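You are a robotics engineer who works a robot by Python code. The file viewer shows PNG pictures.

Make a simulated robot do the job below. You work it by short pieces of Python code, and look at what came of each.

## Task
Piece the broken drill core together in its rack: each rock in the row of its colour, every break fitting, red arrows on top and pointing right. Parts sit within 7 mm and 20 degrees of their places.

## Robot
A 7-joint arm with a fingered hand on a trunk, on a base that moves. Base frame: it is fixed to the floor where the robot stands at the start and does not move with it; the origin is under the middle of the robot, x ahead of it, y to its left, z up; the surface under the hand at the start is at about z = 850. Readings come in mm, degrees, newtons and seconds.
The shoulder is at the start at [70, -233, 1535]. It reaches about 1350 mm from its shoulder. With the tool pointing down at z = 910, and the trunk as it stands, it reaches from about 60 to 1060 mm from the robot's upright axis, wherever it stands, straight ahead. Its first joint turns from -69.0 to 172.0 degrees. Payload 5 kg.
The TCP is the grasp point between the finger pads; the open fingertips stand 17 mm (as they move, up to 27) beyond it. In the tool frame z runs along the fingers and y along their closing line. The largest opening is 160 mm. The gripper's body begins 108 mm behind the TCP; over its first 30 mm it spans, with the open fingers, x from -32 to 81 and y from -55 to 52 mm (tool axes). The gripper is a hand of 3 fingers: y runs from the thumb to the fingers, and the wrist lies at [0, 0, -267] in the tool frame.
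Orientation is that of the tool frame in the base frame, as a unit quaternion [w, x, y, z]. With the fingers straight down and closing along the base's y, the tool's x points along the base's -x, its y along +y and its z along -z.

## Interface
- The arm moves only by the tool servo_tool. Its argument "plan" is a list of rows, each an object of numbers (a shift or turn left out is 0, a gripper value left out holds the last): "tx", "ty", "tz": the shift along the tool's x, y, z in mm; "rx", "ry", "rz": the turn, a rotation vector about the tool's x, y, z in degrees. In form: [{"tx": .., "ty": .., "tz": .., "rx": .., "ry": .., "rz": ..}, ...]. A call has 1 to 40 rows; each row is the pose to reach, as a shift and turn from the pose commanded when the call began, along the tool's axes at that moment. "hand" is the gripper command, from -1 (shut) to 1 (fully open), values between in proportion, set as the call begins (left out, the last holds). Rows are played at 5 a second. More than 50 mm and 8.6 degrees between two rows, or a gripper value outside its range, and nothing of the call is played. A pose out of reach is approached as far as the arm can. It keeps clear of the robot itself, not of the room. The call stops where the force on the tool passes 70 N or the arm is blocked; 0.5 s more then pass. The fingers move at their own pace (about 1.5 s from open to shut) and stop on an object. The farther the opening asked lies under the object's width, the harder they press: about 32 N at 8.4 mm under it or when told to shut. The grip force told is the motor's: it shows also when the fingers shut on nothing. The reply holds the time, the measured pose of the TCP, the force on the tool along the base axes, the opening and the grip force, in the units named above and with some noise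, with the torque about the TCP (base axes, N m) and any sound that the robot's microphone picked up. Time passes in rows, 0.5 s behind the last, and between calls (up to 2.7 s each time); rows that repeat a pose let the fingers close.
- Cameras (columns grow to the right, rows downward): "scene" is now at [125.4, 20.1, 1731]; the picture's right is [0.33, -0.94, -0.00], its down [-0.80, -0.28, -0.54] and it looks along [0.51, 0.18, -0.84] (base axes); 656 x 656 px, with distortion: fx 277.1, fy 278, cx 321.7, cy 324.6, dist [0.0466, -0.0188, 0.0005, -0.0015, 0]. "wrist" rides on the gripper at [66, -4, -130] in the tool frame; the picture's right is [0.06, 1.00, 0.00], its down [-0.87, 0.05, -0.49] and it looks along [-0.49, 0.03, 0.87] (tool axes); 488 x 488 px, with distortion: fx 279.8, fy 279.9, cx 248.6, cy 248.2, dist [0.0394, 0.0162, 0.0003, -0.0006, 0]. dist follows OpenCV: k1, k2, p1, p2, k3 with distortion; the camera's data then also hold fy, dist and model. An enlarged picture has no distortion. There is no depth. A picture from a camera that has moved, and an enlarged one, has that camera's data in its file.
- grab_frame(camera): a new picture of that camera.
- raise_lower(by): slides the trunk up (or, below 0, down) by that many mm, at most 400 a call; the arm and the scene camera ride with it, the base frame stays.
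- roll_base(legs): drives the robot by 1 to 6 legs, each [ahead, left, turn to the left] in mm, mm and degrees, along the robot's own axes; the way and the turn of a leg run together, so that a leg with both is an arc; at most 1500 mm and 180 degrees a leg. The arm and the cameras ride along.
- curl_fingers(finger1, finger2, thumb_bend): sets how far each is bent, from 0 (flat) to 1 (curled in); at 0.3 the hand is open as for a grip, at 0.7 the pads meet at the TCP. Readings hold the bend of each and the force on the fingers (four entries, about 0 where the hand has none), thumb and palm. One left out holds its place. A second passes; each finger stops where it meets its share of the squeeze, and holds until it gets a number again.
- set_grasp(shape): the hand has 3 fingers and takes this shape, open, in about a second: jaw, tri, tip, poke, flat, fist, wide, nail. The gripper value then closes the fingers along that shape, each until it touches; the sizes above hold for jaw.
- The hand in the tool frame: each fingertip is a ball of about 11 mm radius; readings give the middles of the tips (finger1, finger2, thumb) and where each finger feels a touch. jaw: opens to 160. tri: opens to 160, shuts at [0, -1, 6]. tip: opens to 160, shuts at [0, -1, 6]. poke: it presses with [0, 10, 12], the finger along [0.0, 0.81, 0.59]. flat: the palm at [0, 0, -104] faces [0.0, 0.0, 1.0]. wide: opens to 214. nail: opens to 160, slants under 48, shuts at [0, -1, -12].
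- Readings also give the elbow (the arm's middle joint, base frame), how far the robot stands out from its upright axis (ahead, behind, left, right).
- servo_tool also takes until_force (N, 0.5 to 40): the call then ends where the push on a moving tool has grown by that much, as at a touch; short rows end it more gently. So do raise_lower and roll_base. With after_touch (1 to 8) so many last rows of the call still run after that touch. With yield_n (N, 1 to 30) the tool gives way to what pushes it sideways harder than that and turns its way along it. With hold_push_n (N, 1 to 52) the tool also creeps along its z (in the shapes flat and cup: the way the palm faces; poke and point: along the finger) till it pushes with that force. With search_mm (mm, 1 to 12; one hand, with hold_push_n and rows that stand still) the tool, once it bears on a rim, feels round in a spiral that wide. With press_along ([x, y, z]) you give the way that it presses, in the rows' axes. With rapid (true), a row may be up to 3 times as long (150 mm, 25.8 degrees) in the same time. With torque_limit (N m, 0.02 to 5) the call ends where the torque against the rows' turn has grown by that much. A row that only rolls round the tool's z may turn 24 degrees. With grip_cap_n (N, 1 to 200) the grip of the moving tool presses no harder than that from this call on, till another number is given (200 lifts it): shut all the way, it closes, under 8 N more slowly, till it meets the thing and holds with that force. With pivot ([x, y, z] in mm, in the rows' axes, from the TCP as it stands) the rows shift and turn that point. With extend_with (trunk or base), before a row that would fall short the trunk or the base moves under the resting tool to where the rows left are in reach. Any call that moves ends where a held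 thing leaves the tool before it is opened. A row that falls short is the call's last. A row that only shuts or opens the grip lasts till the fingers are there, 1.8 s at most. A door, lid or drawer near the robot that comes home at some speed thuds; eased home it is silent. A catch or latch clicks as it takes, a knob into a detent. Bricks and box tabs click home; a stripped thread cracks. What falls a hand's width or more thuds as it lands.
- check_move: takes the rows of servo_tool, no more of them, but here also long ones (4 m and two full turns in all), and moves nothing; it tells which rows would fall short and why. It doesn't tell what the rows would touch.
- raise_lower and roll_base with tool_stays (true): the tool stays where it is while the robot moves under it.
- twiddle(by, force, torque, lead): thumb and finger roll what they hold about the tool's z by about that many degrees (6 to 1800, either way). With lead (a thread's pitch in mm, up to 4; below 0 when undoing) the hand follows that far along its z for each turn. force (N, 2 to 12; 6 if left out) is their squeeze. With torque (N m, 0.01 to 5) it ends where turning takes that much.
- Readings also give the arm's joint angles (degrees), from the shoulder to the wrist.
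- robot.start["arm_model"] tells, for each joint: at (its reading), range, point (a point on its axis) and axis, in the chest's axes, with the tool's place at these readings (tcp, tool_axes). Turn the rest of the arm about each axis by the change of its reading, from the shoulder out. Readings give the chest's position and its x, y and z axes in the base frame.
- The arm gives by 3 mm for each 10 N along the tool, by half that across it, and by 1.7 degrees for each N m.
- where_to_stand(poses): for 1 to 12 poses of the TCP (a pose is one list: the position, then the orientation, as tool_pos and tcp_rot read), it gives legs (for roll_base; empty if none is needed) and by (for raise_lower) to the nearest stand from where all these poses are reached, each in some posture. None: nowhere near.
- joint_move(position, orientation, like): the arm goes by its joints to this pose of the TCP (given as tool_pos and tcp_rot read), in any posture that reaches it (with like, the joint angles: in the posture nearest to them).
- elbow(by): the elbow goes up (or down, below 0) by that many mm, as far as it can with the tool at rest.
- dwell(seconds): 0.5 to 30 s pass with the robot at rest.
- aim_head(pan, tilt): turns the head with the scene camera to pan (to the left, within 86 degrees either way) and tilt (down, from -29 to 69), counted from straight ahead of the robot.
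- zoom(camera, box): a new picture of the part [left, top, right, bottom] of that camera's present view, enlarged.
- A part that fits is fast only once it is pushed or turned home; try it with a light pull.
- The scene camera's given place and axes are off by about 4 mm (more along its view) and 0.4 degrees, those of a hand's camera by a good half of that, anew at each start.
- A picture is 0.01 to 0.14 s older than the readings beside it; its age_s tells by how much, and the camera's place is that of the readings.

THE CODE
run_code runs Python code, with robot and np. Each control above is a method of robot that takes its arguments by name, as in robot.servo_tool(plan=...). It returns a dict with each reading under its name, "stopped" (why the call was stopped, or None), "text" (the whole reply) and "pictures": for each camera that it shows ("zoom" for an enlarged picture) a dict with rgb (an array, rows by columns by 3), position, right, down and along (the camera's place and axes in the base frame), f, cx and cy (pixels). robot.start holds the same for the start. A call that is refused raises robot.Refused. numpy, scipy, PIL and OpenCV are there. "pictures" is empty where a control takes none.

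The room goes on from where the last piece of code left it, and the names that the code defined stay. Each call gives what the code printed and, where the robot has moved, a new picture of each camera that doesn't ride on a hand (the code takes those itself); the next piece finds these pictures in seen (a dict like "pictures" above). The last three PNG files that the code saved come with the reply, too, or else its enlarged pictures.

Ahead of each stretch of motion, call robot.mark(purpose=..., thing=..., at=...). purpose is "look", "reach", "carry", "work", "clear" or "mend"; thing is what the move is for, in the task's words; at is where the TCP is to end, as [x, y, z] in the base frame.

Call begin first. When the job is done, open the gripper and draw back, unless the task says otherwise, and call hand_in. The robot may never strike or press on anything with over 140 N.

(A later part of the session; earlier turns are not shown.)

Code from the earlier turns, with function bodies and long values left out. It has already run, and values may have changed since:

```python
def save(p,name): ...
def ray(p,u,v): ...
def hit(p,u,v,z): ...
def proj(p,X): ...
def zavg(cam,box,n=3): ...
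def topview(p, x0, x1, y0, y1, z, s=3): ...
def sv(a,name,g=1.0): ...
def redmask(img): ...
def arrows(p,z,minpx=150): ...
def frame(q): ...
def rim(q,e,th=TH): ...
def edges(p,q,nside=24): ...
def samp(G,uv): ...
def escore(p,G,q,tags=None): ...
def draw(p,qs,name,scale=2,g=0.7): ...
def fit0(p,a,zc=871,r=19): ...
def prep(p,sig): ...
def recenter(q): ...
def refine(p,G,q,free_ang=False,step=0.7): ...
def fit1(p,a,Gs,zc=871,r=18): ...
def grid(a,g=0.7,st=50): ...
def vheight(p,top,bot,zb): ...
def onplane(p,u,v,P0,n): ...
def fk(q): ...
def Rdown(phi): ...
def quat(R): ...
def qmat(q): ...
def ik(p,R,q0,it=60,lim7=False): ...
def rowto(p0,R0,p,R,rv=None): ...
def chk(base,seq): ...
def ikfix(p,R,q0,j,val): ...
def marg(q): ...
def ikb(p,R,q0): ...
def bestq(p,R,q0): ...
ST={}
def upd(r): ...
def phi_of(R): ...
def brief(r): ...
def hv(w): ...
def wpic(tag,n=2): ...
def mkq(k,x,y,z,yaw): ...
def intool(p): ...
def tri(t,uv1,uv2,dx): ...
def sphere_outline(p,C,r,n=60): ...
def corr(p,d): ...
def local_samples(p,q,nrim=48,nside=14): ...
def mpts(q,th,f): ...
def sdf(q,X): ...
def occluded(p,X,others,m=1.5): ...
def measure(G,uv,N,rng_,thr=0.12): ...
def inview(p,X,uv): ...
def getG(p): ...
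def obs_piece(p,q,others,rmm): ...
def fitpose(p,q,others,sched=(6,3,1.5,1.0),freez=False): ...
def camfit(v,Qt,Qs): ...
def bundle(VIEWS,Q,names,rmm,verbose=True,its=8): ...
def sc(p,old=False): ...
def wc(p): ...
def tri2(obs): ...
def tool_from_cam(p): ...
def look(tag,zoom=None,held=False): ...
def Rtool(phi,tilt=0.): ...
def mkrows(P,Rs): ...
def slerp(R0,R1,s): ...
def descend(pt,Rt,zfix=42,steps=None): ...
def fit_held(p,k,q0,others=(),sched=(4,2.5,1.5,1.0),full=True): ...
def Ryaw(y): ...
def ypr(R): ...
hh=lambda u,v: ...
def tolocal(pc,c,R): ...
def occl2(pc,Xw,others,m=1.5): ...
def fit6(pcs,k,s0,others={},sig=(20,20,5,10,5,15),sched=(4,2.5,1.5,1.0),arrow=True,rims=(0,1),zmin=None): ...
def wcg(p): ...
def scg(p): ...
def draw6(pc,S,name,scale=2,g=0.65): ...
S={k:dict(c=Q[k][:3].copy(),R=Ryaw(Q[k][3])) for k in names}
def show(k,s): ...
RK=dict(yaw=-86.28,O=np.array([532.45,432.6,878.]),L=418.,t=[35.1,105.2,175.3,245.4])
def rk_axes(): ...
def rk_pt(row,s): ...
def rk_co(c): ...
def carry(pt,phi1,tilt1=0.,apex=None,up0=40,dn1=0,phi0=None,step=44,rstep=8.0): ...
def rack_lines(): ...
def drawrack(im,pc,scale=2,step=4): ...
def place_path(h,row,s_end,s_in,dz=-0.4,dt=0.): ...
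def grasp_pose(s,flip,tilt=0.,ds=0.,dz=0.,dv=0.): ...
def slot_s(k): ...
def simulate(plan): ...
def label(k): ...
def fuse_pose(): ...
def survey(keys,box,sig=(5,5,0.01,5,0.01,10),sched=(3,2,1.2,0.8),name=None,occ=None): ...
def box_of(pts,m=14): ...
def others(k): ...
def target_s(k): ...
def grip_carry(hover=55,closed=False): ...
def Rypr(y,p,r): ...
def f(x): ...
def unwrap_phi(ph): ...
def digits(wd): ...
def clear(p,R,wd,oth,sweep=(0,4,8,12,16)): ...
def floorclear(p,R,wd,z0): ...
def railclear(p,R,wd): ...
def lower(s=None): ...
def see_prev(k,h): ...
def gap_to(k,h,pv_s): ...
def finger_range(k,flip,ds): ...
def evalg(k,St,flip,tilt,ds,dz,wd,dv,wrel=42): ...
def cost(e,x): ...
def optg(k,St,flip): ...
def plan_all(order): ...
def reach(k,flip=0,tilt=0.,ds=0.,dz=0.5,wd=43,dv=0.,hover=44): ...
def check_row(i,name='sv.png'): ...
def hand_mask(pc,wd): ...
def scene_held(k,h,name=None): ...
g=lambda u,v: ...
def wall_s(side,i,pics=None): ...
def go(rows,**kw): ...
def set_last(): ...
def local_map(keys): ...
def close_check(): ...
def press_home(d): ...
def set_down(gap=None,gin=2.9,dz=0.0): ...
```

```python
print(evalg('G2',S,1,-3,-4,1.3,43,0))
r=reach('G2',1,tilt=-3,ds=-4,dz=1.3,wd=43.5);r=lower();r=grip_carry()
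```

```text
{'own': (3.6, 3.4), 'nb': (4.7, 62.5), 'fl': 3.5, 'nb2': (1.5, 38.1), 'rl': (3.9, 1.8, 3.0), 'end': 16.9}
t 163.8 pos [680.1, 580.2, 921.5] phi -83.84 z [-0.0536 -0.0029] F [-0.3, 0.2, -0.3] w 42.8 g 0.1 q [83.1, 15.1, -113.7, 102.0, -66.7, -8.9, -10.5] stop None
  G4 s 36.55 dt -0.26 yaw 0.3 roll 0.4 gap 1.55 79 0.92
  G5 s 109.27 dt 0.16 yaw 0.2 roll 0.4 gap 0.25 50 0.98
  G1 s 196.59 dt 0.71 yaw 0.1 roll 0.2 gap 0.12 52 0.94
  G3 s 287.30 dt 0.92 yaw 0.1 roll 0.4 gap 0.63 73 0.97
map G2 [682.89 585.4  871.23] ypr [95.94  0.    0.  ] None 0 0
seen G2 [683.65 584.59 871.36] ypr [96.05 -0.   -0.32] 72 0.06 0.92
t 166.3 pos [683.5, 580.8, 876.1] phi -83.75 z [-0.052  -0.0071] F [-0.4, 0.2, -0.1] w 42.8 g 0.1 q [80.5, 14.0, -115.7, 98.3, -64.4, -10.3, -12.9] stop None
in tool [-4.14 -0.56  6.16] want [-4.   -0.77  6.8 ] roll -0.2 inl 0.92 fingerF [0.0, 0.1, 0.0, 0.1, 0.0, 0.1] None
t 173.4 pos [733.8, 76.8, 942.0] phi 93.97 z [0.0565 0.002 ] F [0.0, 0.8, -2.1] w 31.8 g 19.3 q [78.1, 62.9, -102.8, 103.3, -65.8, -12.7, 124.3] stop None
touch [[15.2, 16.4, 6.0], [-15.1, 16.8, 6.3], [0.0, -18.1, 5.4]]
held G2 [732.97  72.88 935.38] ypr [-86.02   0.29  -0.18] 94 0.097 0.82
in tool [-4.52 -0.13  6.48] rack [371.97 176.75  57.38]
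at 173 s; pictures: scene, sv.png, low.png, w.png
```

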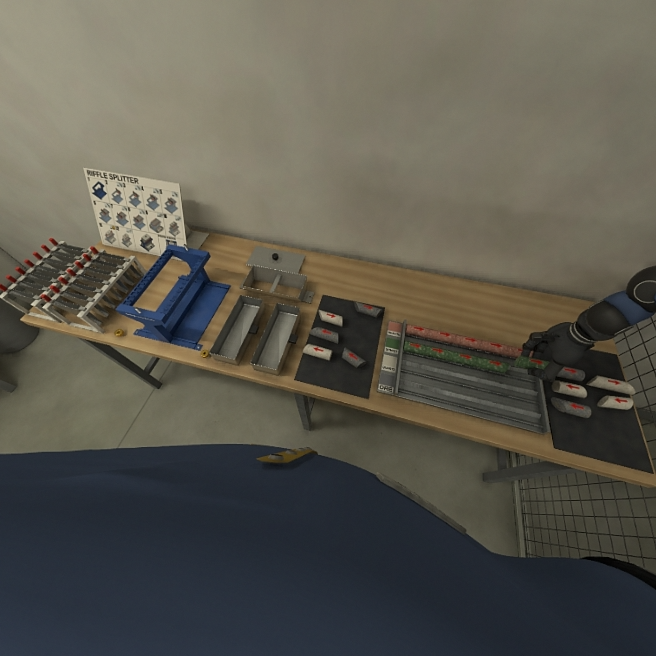

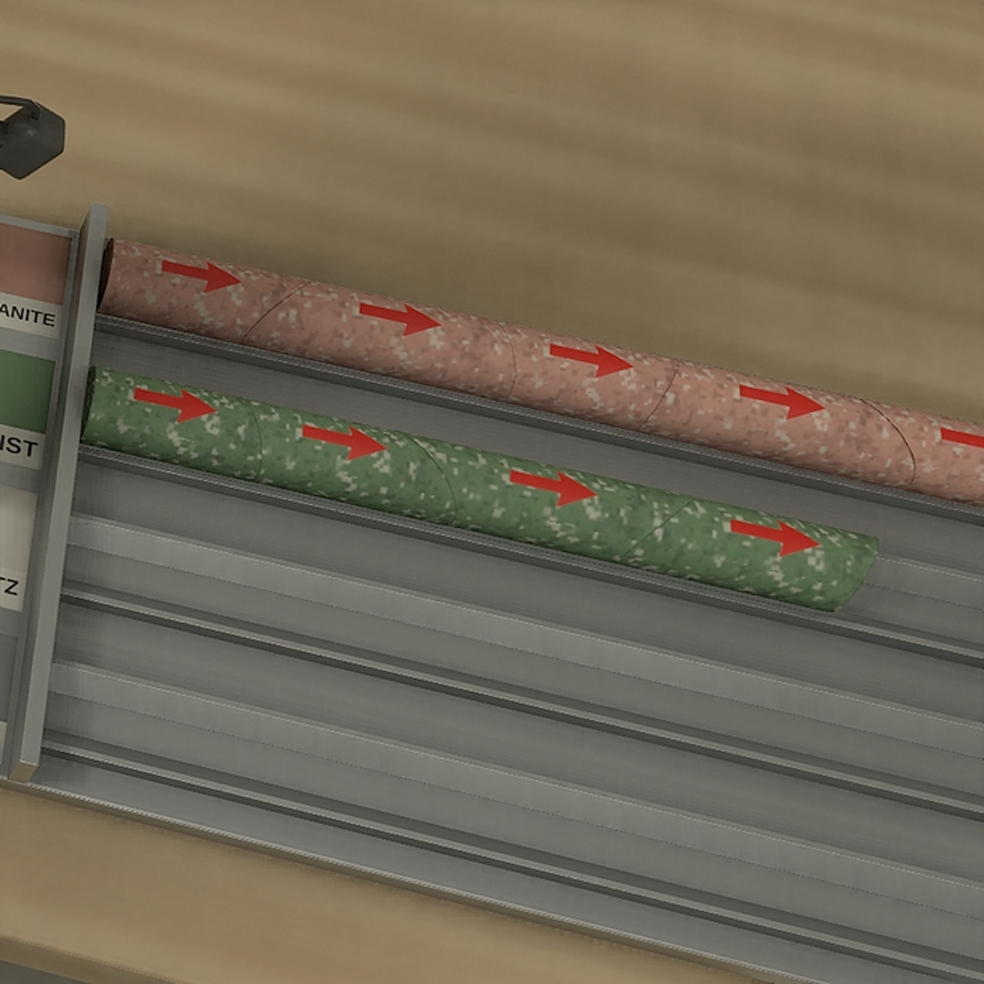

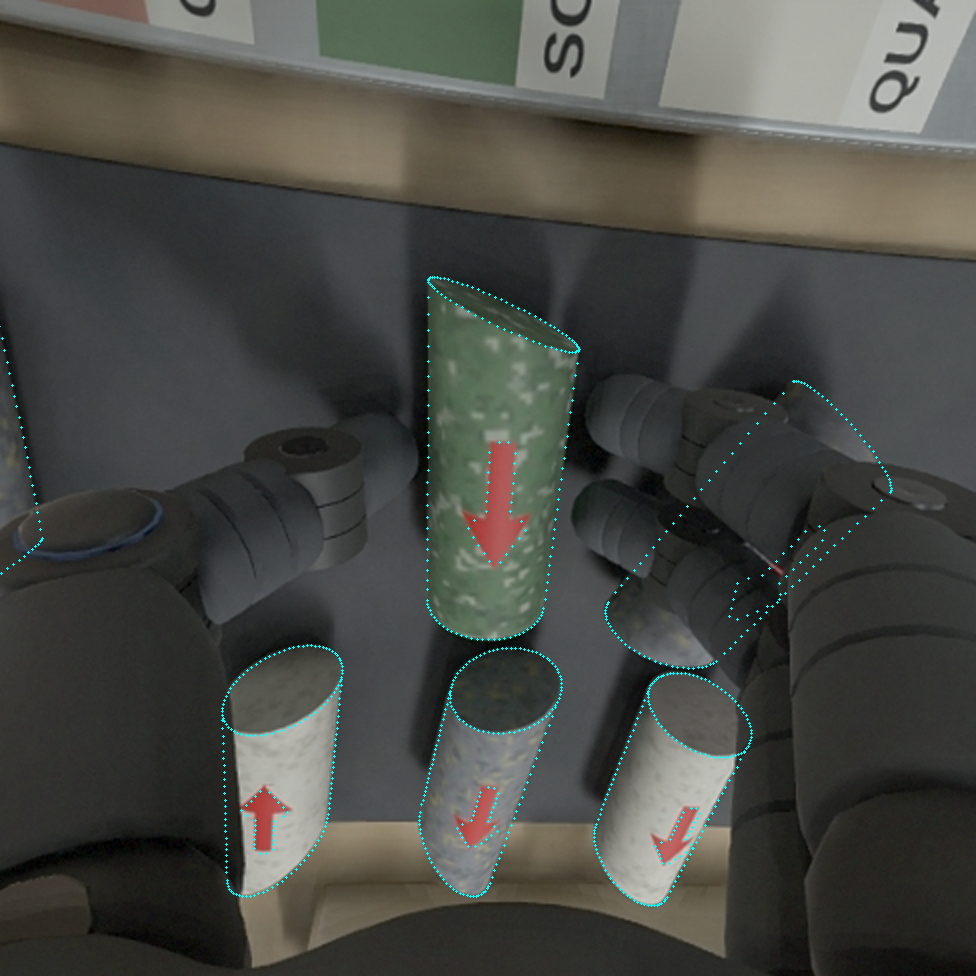

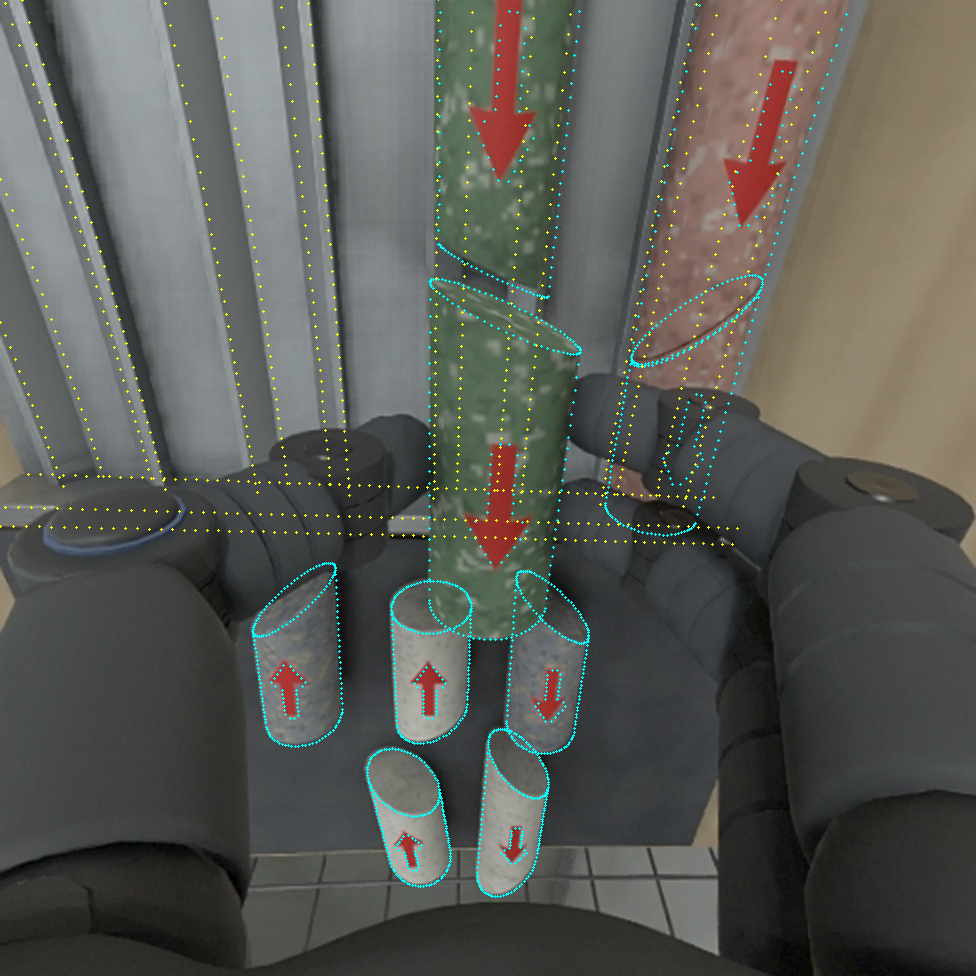

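```python
pvw=see_prev('G2',ST['h']);print('wrist gap',gap_to('G2',ST['h'],pvw));hs,pv=scene_held('G2',ST['h']);print('scene gap',gap_to('G2',hs,pv),hs['n'],hs['inl'])
assert abs(gap_to('G2',ST['h'],pvw)-gap_to('G2',hs,pv))<1.3
r=set_last()
```

```text
prev G3 map [287.3  176.22   0.  ] seen [285.55 175.51   0.23] 95 0.79
wrist gap 3.5843610115613656
scene gap 2.7963308936818096 27 0.8888888888888888
wall not seen None
held: wrist [371.97 176.75  57.71] scene [373.13 177.74  56.88] 26 0.92 ('prev', array([287.19, 176.34,   0.  ]), 72, 0.96)
slack 5.5
t 176.4 pos [731.0, 82.5, 885.6] phi 93.48 z [ 0.0609 -0.0024] F [1.0, -1.6, 2.0] w 31.9 g 19.9 q [74.1, 61.0, -104.4, 100.3, -60.4, -15.0, 122.9] stop None
set G2 [731.61  76.19 878.39] ypr [-86.26  -0.4    0.5 ] 91 0.09 0.84
rack wrist [368.58 175.62   0.39] scene [369.94 175.53   0.2 ] 47 aim s 369.0 ('prev', array([287.19, 176.09,  -0.  ]), 'gap', 0.47) in tool [-4.87 -0.08  6.48] tilt -3.6 [8.9, 9.3, 0.0, 0.0, 17.7, 0.0]
at 176 s; pictures: scene, sv.png, set.png
```

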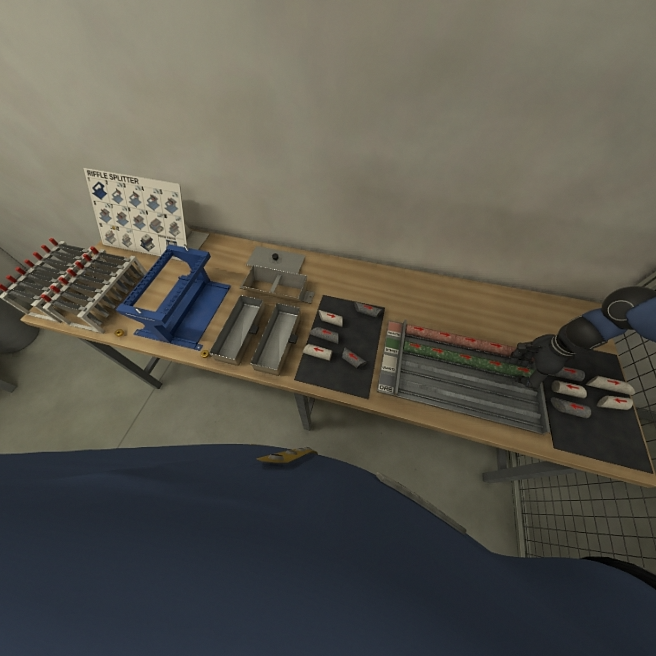

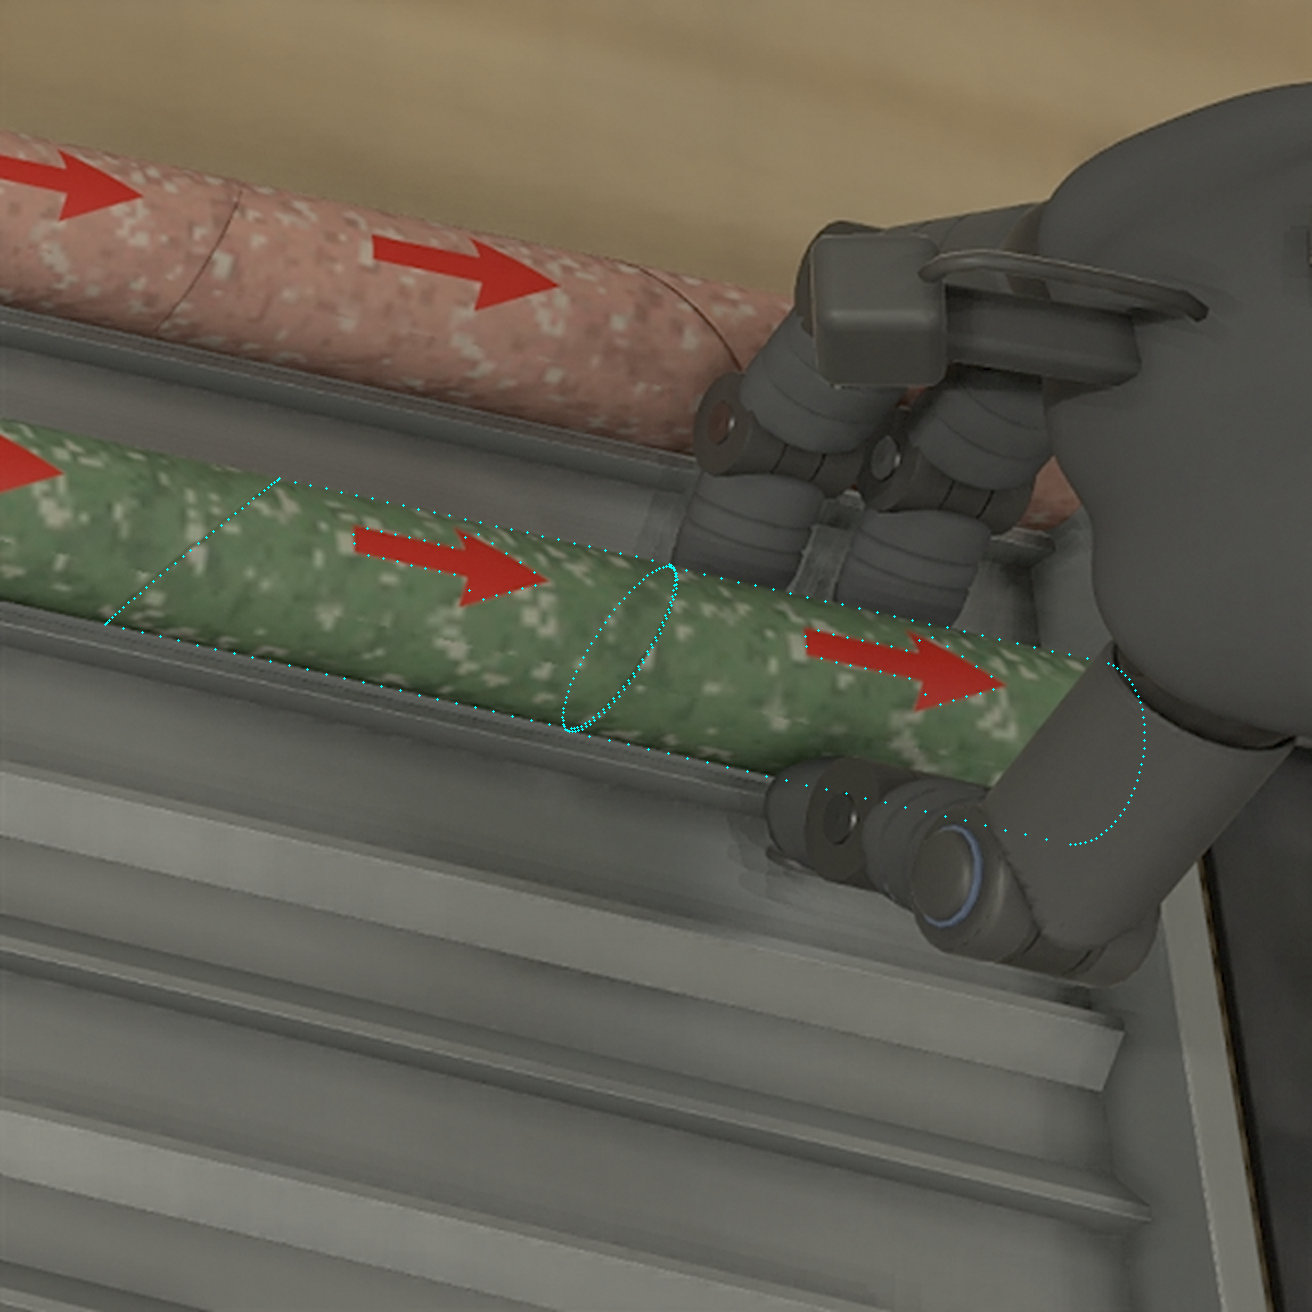

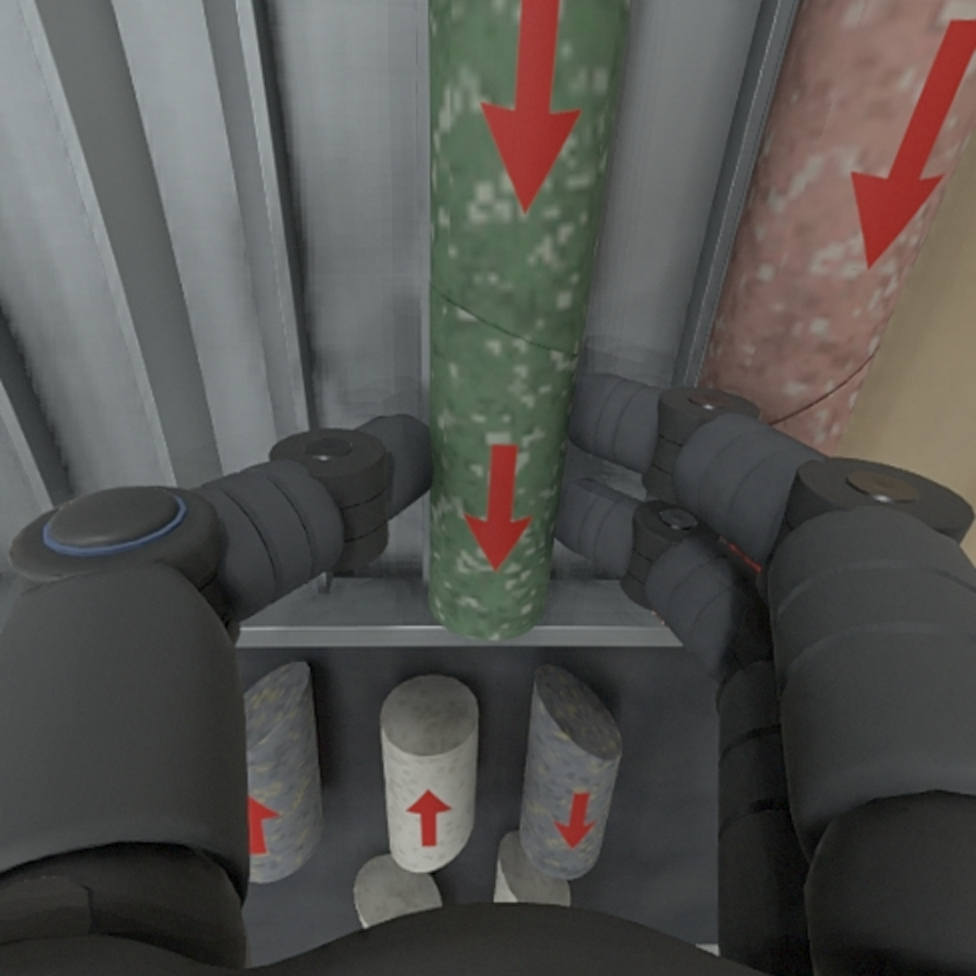

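```python
for x in[(-10,-2,4,41.5,-1),(-9,-4,4,41.5,-1),(-9,-6,3.5,41.5,-1),(-10,-6,4,41.5,-0.8),(-8,-8,3.5,41.5,-1)]: print('O5 f0',x,evalg('O5',S,0,*x))
for x in[(5,0,2.5,42,1),(4,-3,2.5,42,0.8)]: print('O5 f1',x,evalg('O5',S,1,*x))
p,R=grasp_pose(S['O5'],0,-9.5,-5,4,-1);p2,R2=grasp_pose(dict(c=rk_pt(0,40),R=Ryaw(RK['yaw'])),0,-11,-5,4)
seq=[(ST['p']+[0,0,45],ST['R']),(p+[0,0,44],R),(p,R),(p+[0,0,60],R),((p+p2)/2+[0,0,90],Rtool(-176,-10)),(p2+[0,0,55],R2),(p2,R2)]
print(robot.check_move(plan=mkrows(*zip(*seq)))['text'])
```

```text
O5 f0 (-10, -2, 4, 41.5, -1) {'own': (2.6, 3.3), 'nb': (1.7, 38.8), 'fl': 1.8, 'nb2': (99, 56.9), 'rl': (8.8, 1.0, 2.0), 'end': 20.5}
O5 f0 (-9, -4, 4, 41.5, -1) {'own': (2.5, 3.4), 'nb': (1.2, 39.2), 'fl': 2.4, 'nb2': (99, 58.3), 'rl': (8.4, 1.5, 2.5), 'end': 18.5}
O5 f0 (-9, -6, 3.5, 41.5, -1) {'own': (2.4, 3.4), 'nb': (0.9, 39.5), 'fl': 1.9, 'nb2': (99, 58.0), 'rl': (8.0, 1.1, 2.0), 'end': 16.5}
O5 f0 (-10, -6, 4, 41.5, -0.8) {'own': (2.8, 3.1), 'nb': (1.7, 39.2), 'fl': 1.8, 'nb2': (99, 56.9), 'rl': (8.8, 1.0, 2.0), 'end': 16.5}
O5 f0 (-8, -8, 3.5, 41.5, -1) {'own': (2.4, 3.4), 'nb': (0.5, 39.9), 'fl': 2.5, 'nb2': (99, 59.4), 'rl': (7.6, 1.5, 2.5), 'end': 14.5}
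O5 f1 (5, 0, 2.5, 42, 1) {'own': (3.8, 2.3), 'nb': (37.0, 2.2), 'fl': 1.7, 'nb2': (61.0, 99), 'rl': (1.8, 5.8, 2.8), 'end': 7.4}
O5 f1 (4, -3, 2.5, 42, 0.8) {'own': (3.7, 2.4), 'nb': (36.9, 1.8), 'fl': 2.3, 'nb2': (61.4, 99), 'rl': (2.2, 5.4, 3.2), 'end': 10.4}
every row is in reach
fingertips at the last pose, as now bent (base frame): [[545.0, 383.0, 886.0], [543.0, 413.0, 885.0], [595.0, 402.0, 877.0]]
at 176 s; pictures: scene
```

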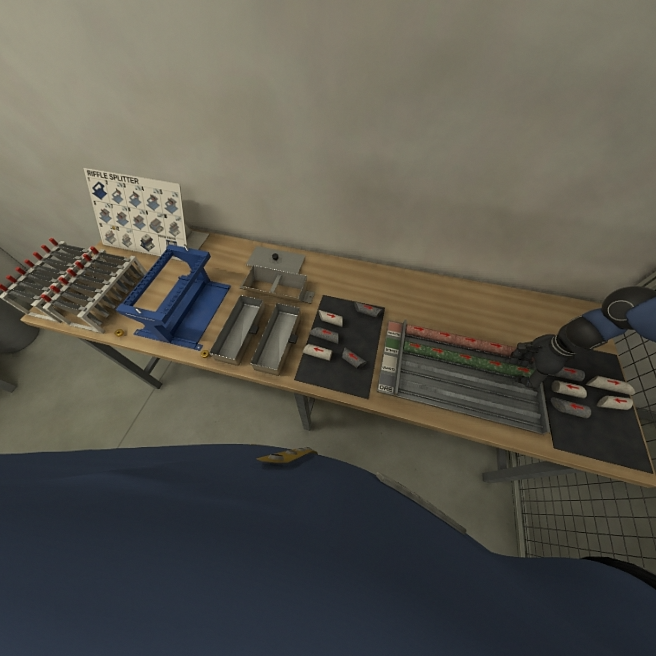

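```python
r=reach('O5',0,tilt=-9.5,ds=0,dz=4,wd=42.3,dv=-0.9)
lm=local_map(['O5','W3']);G_=ST['G'];e=evalg('O5',{**S,**lm},0,G_['tilt'],G_['ds'],G_['dz'],r['width'],G_['dv']);print(e)
assert min(e['own'])>1.3 and min(e['nb'])>0
r=lower()
```

```text
t 180.3 pos [659.4, -68.4, 924.4] phi 92.27 z [0.155  0.0059] F [0.3, -0.8, -0.4] w 42.1 g 0.1 q [73.1, 79.0, -102.8, 105.1, -53.5, -14.0, 109.6] stop None
  G4 s 36.60 dt -0.28 yaw 0.1 roll 0.5 gap 1.60 53 0.91
  G5 s 109.25 dt 0.08 yaw 0.2 roll 0.5 gap 0.21 53 0.92
  G1 s 196.75 dt 0.61 yaw 0.2 roll 0.3 gap 0.23 52 0.92
  G3 s 287.11 dt 0.80 yaw 0.1 roll 0.3 gap 0.37 52 0.98
  G2 s 370.03 dt 0.27 yaw 0.0 roll 0.3 gap 0.65 73 0.88
O5 [ 0.14  1.21 -0.16] [-0.  -0.  -0.1] 208 0.93
W3 [0.09 1.38 0.14] [ 0.2  0.  -0.5] 80 0.94
{'own': (3.0, 3.5), 'nb': (0.8, 38.3), 'fl': 1.9, 'nb2': (99, 57.6), 'rl': (8.6, 1.3, 2.2), 'end': 22.4}
map O5 [660.67 -67.36 871.23] ypr [92.09  0.    0.  ] None 0 0
seen O5 [660.86 -66.13 871.17] ypr [92.04 -0.   -0.21] 107 0.078 0.93
t 182.7 pos [659.8, -65.2, 880.2] phi 92.21 z [0.1647 0.0102] F [0.0, 0.2, -0.8] w 42.1 g 0.1 q [69.4, 76.8, -103.9, 102.2, -48.0, -14.7, 108.1] stop None
in tool [-0.92 -0.62  8.81] want [-0.   -0.46  9.45] roll -0.2 inl 0.94 fingerF [0.1, 0.1, 0.0, 0.0, 0.0, 0.0] None
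at 183 s; pictures: scene, w.png, sv.png, low.png
```

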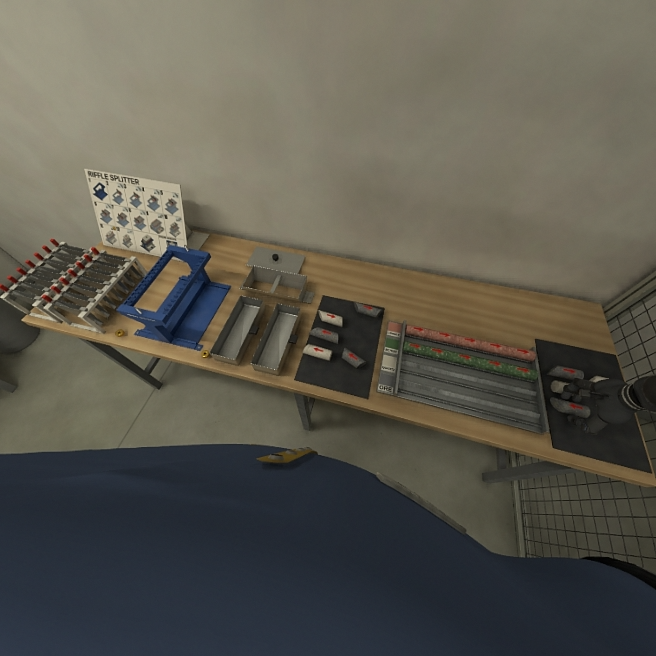

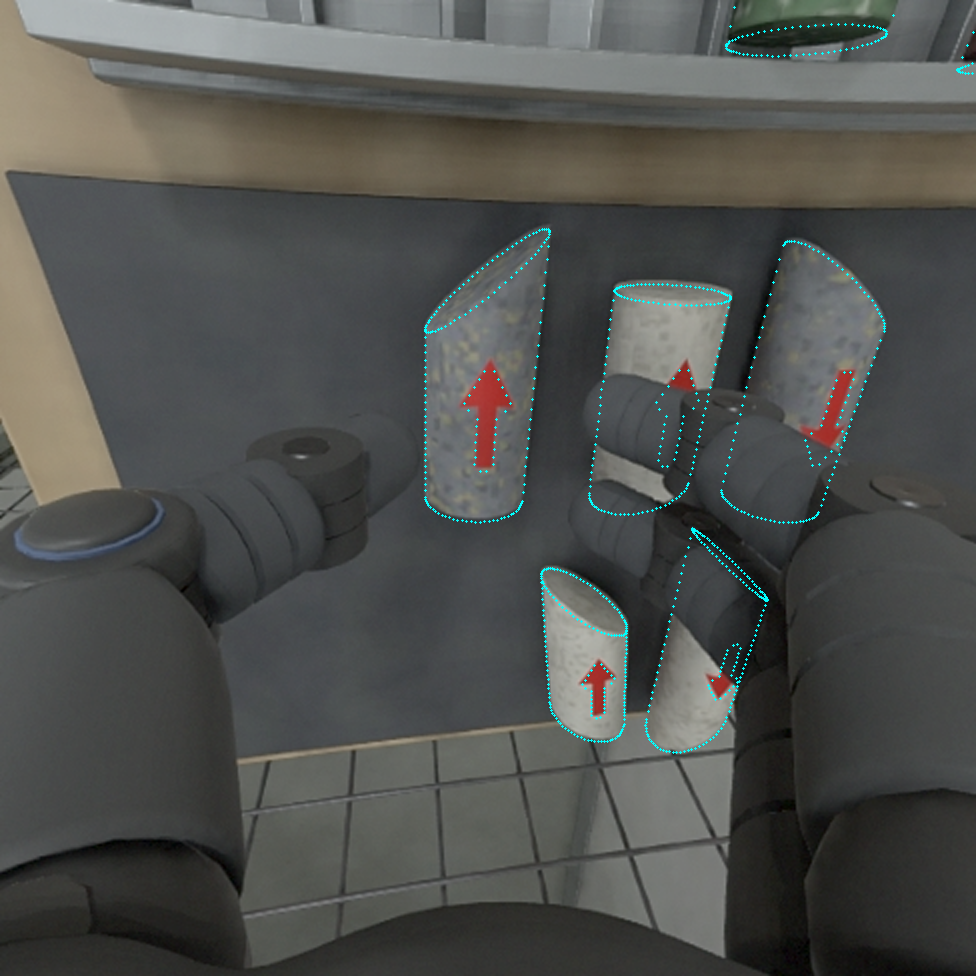

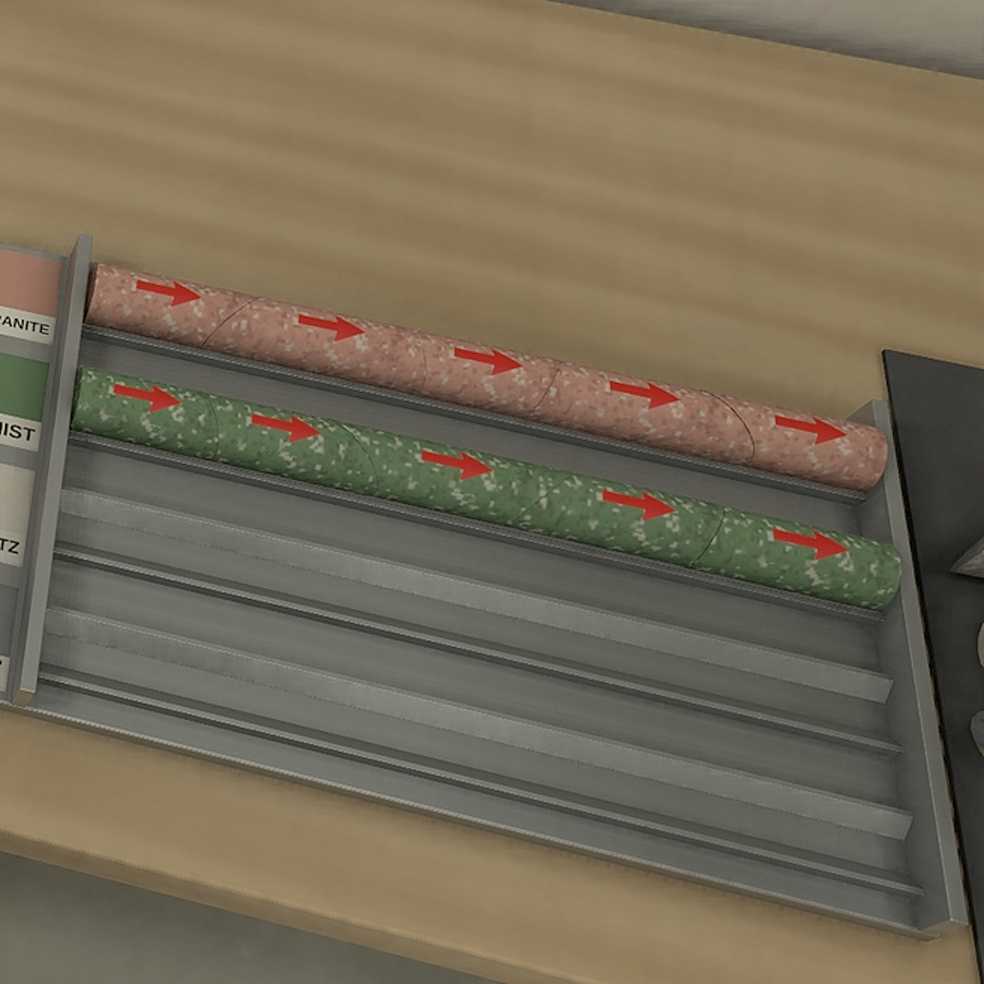

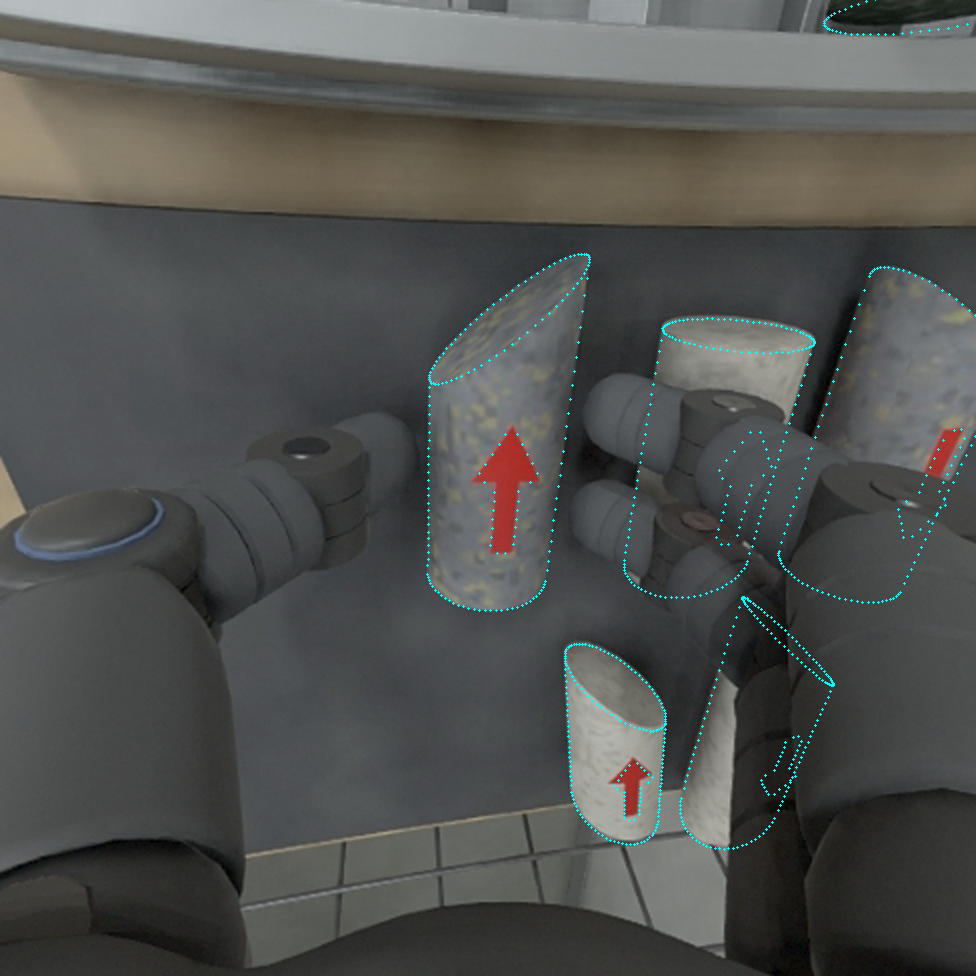

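```python
close_check();r=grip_carry(closed=True)
hs,_=scene_held('O5',ST['h'],'sv.png');print(rk_co(hs['c']).round(2),hs['n'],hs['inl'])
```

```text
t 183.9 pos [659.8, -65.4, 879.8] phi 92.05 z [0.1648 0.01  ] F [-0.4, 0.1, -0.1] w 32.1 g 20.1 q [69.4, 76.8, -104.0, 102.2, -48.0, -14.7, 108.1] stop None
[[14.1, 16.6, 8.3], [-14.8, 17.1, 7.6], [-0.5, -18.1, 6.1]] [8.2, 7.8, 0.0, 0.0, 16.4, 0.1] [[15.0, 24.8, 6.6], [-14.9, 26.0, 5.8], [-0.1, -27.8, 4.1]]
gripped [661.05 -66.77 870.49] ypr [91.96 -0.04  0.27] 105 0.072 0.88
in tool [-0.74 -0.45  8.55]
t 190.4 pos [570.6, 394.2, 943.1] phi -86.33 z [-0.1603 -0.0136] F [-1.3, -0.5, -2.8] w 31.7 g 19.6 q [80.7, 36.2, -111.4, 120.0, -72.4, -10.9, -11.5] stop None
touch [[14.8, 16.2, 7.8], [-15.2, 16.8, 7.7], [-0.3, -18.4, 5.3]]
held O5 [569.65 394.47 933.65] ypr [-86.38  -0.99   1.18] 105 0.108 0.86
in tool [-0.8  -0.44  8.94] rack [40.46 34.65 55.65]
[39.74 34.2  55.61] 40 0.9
at 190 s; pictures: scene, w.png, sv.png
```

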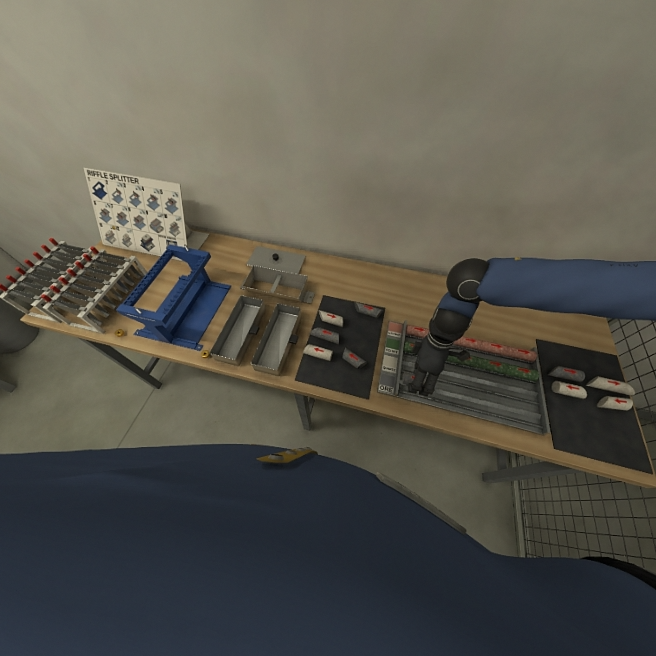

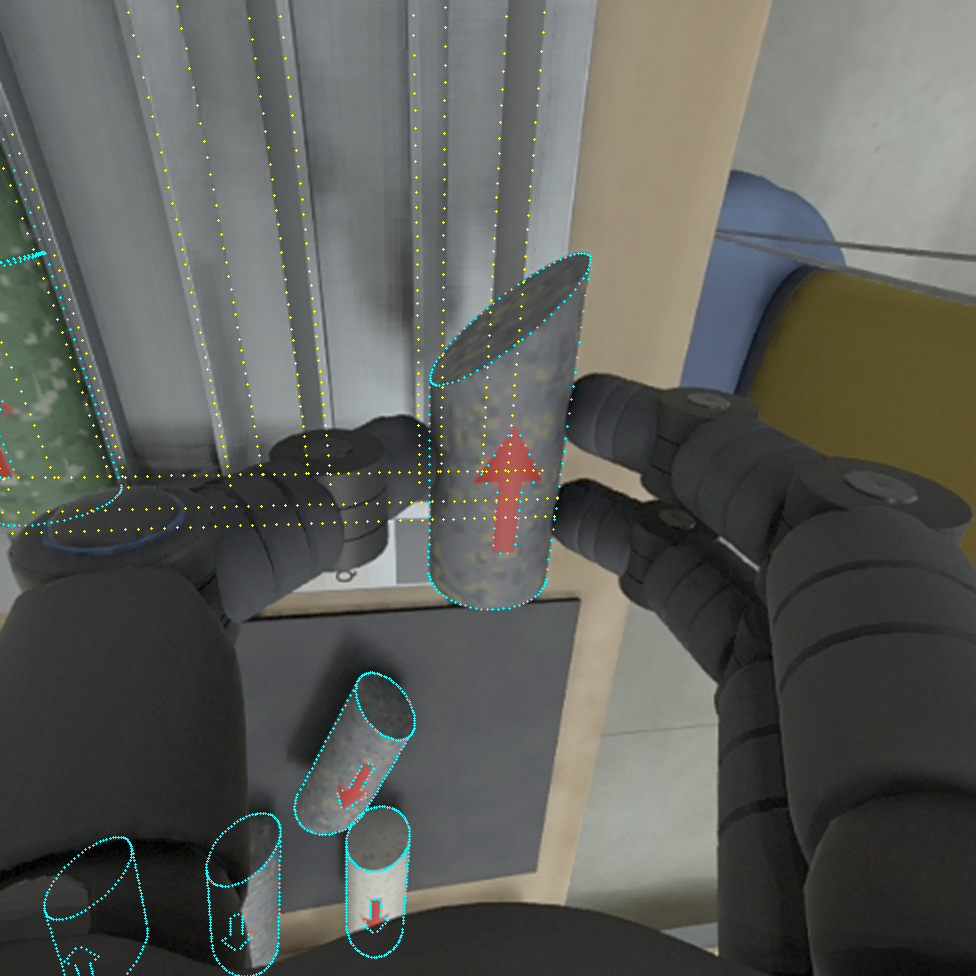

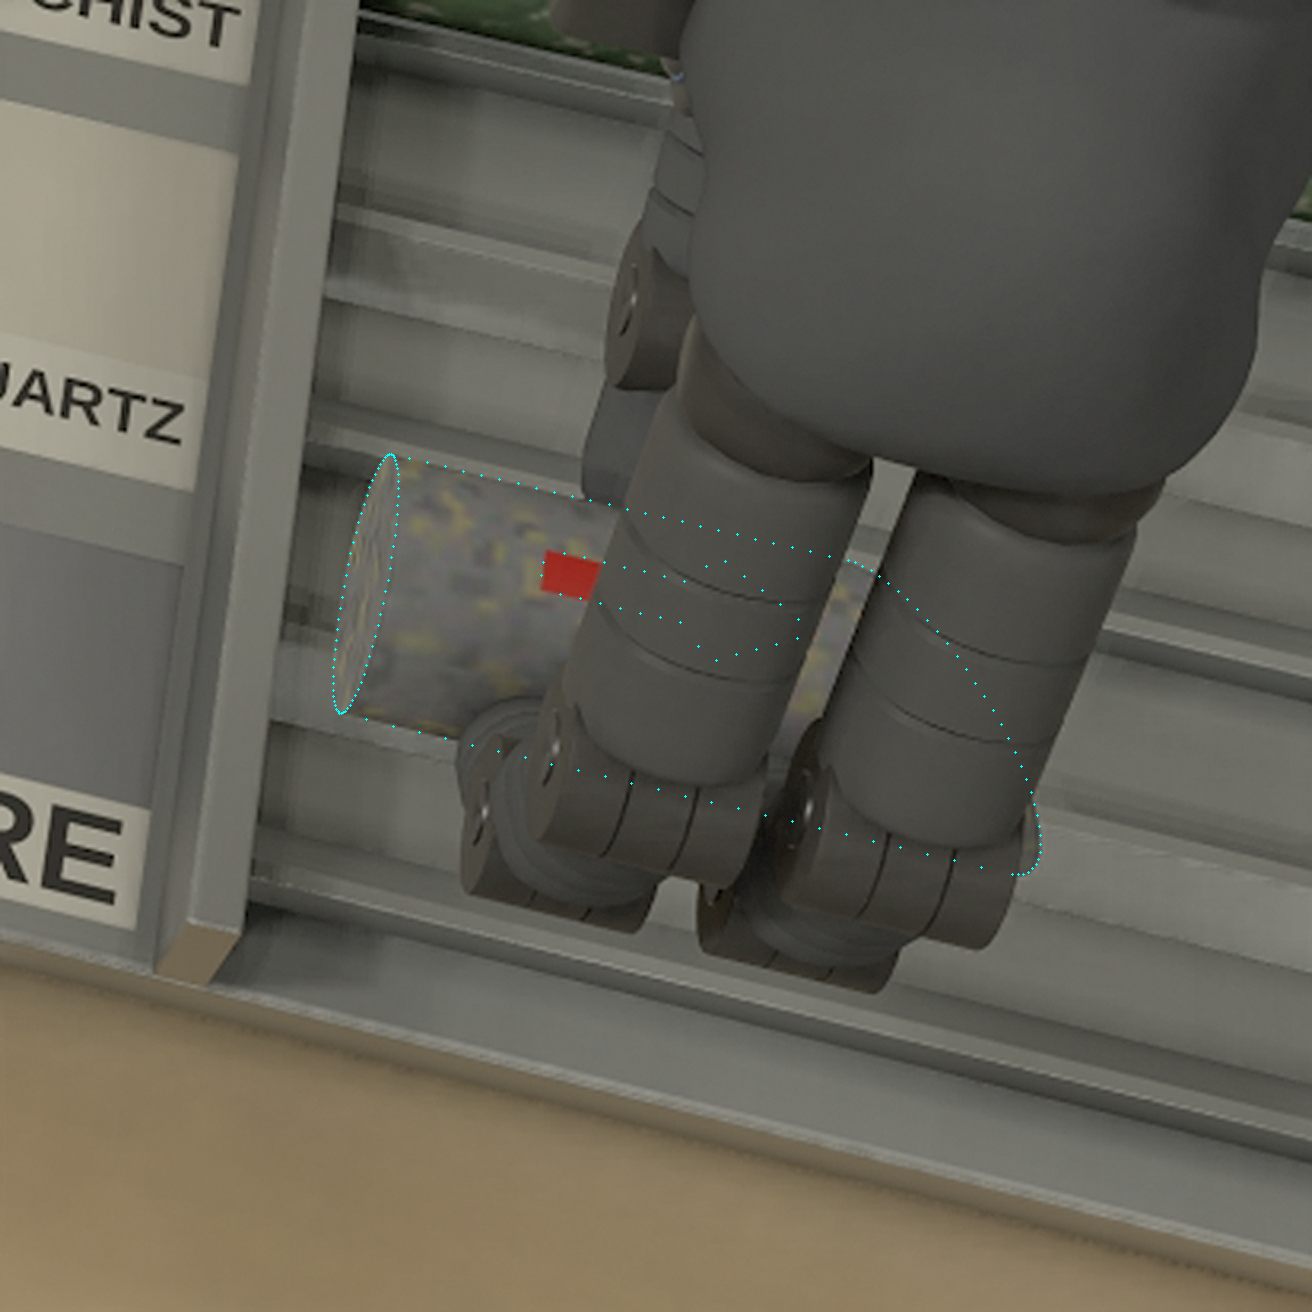

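```python
import inspect
r=set_down(gap=1.2)
```

```text
held: wrist [40.46 34.65 56.17] scene [39.81 34.38 55.24] 40 0.9 
t 192.7 pos [572.2, 396.5, 886.8] phi -86.31 z [-0.1789 -0.0016] F [-2.6, -0.8, 3.4] w 31.6 g 19.9 q [77.1, 35.5, -112.8, 115.4, -68.9, -12.5, -15.8] stop None
set O5 [569.9  397.66 879.63] ypr [-86.41  -0.09   0.24] 106 0.075 0.79
rack wrist [37.3  35.1   1.63] scene [37.19 35.01  0.2 ] 28 aim s 38.7  in tool [-0.73 -0.24  8.91] tilt -10.1 [9.5, 9.9, 0.0, 0.0, 16.8, 0.1]
at 193 s; pictures: scene, sv.png, set.png
```

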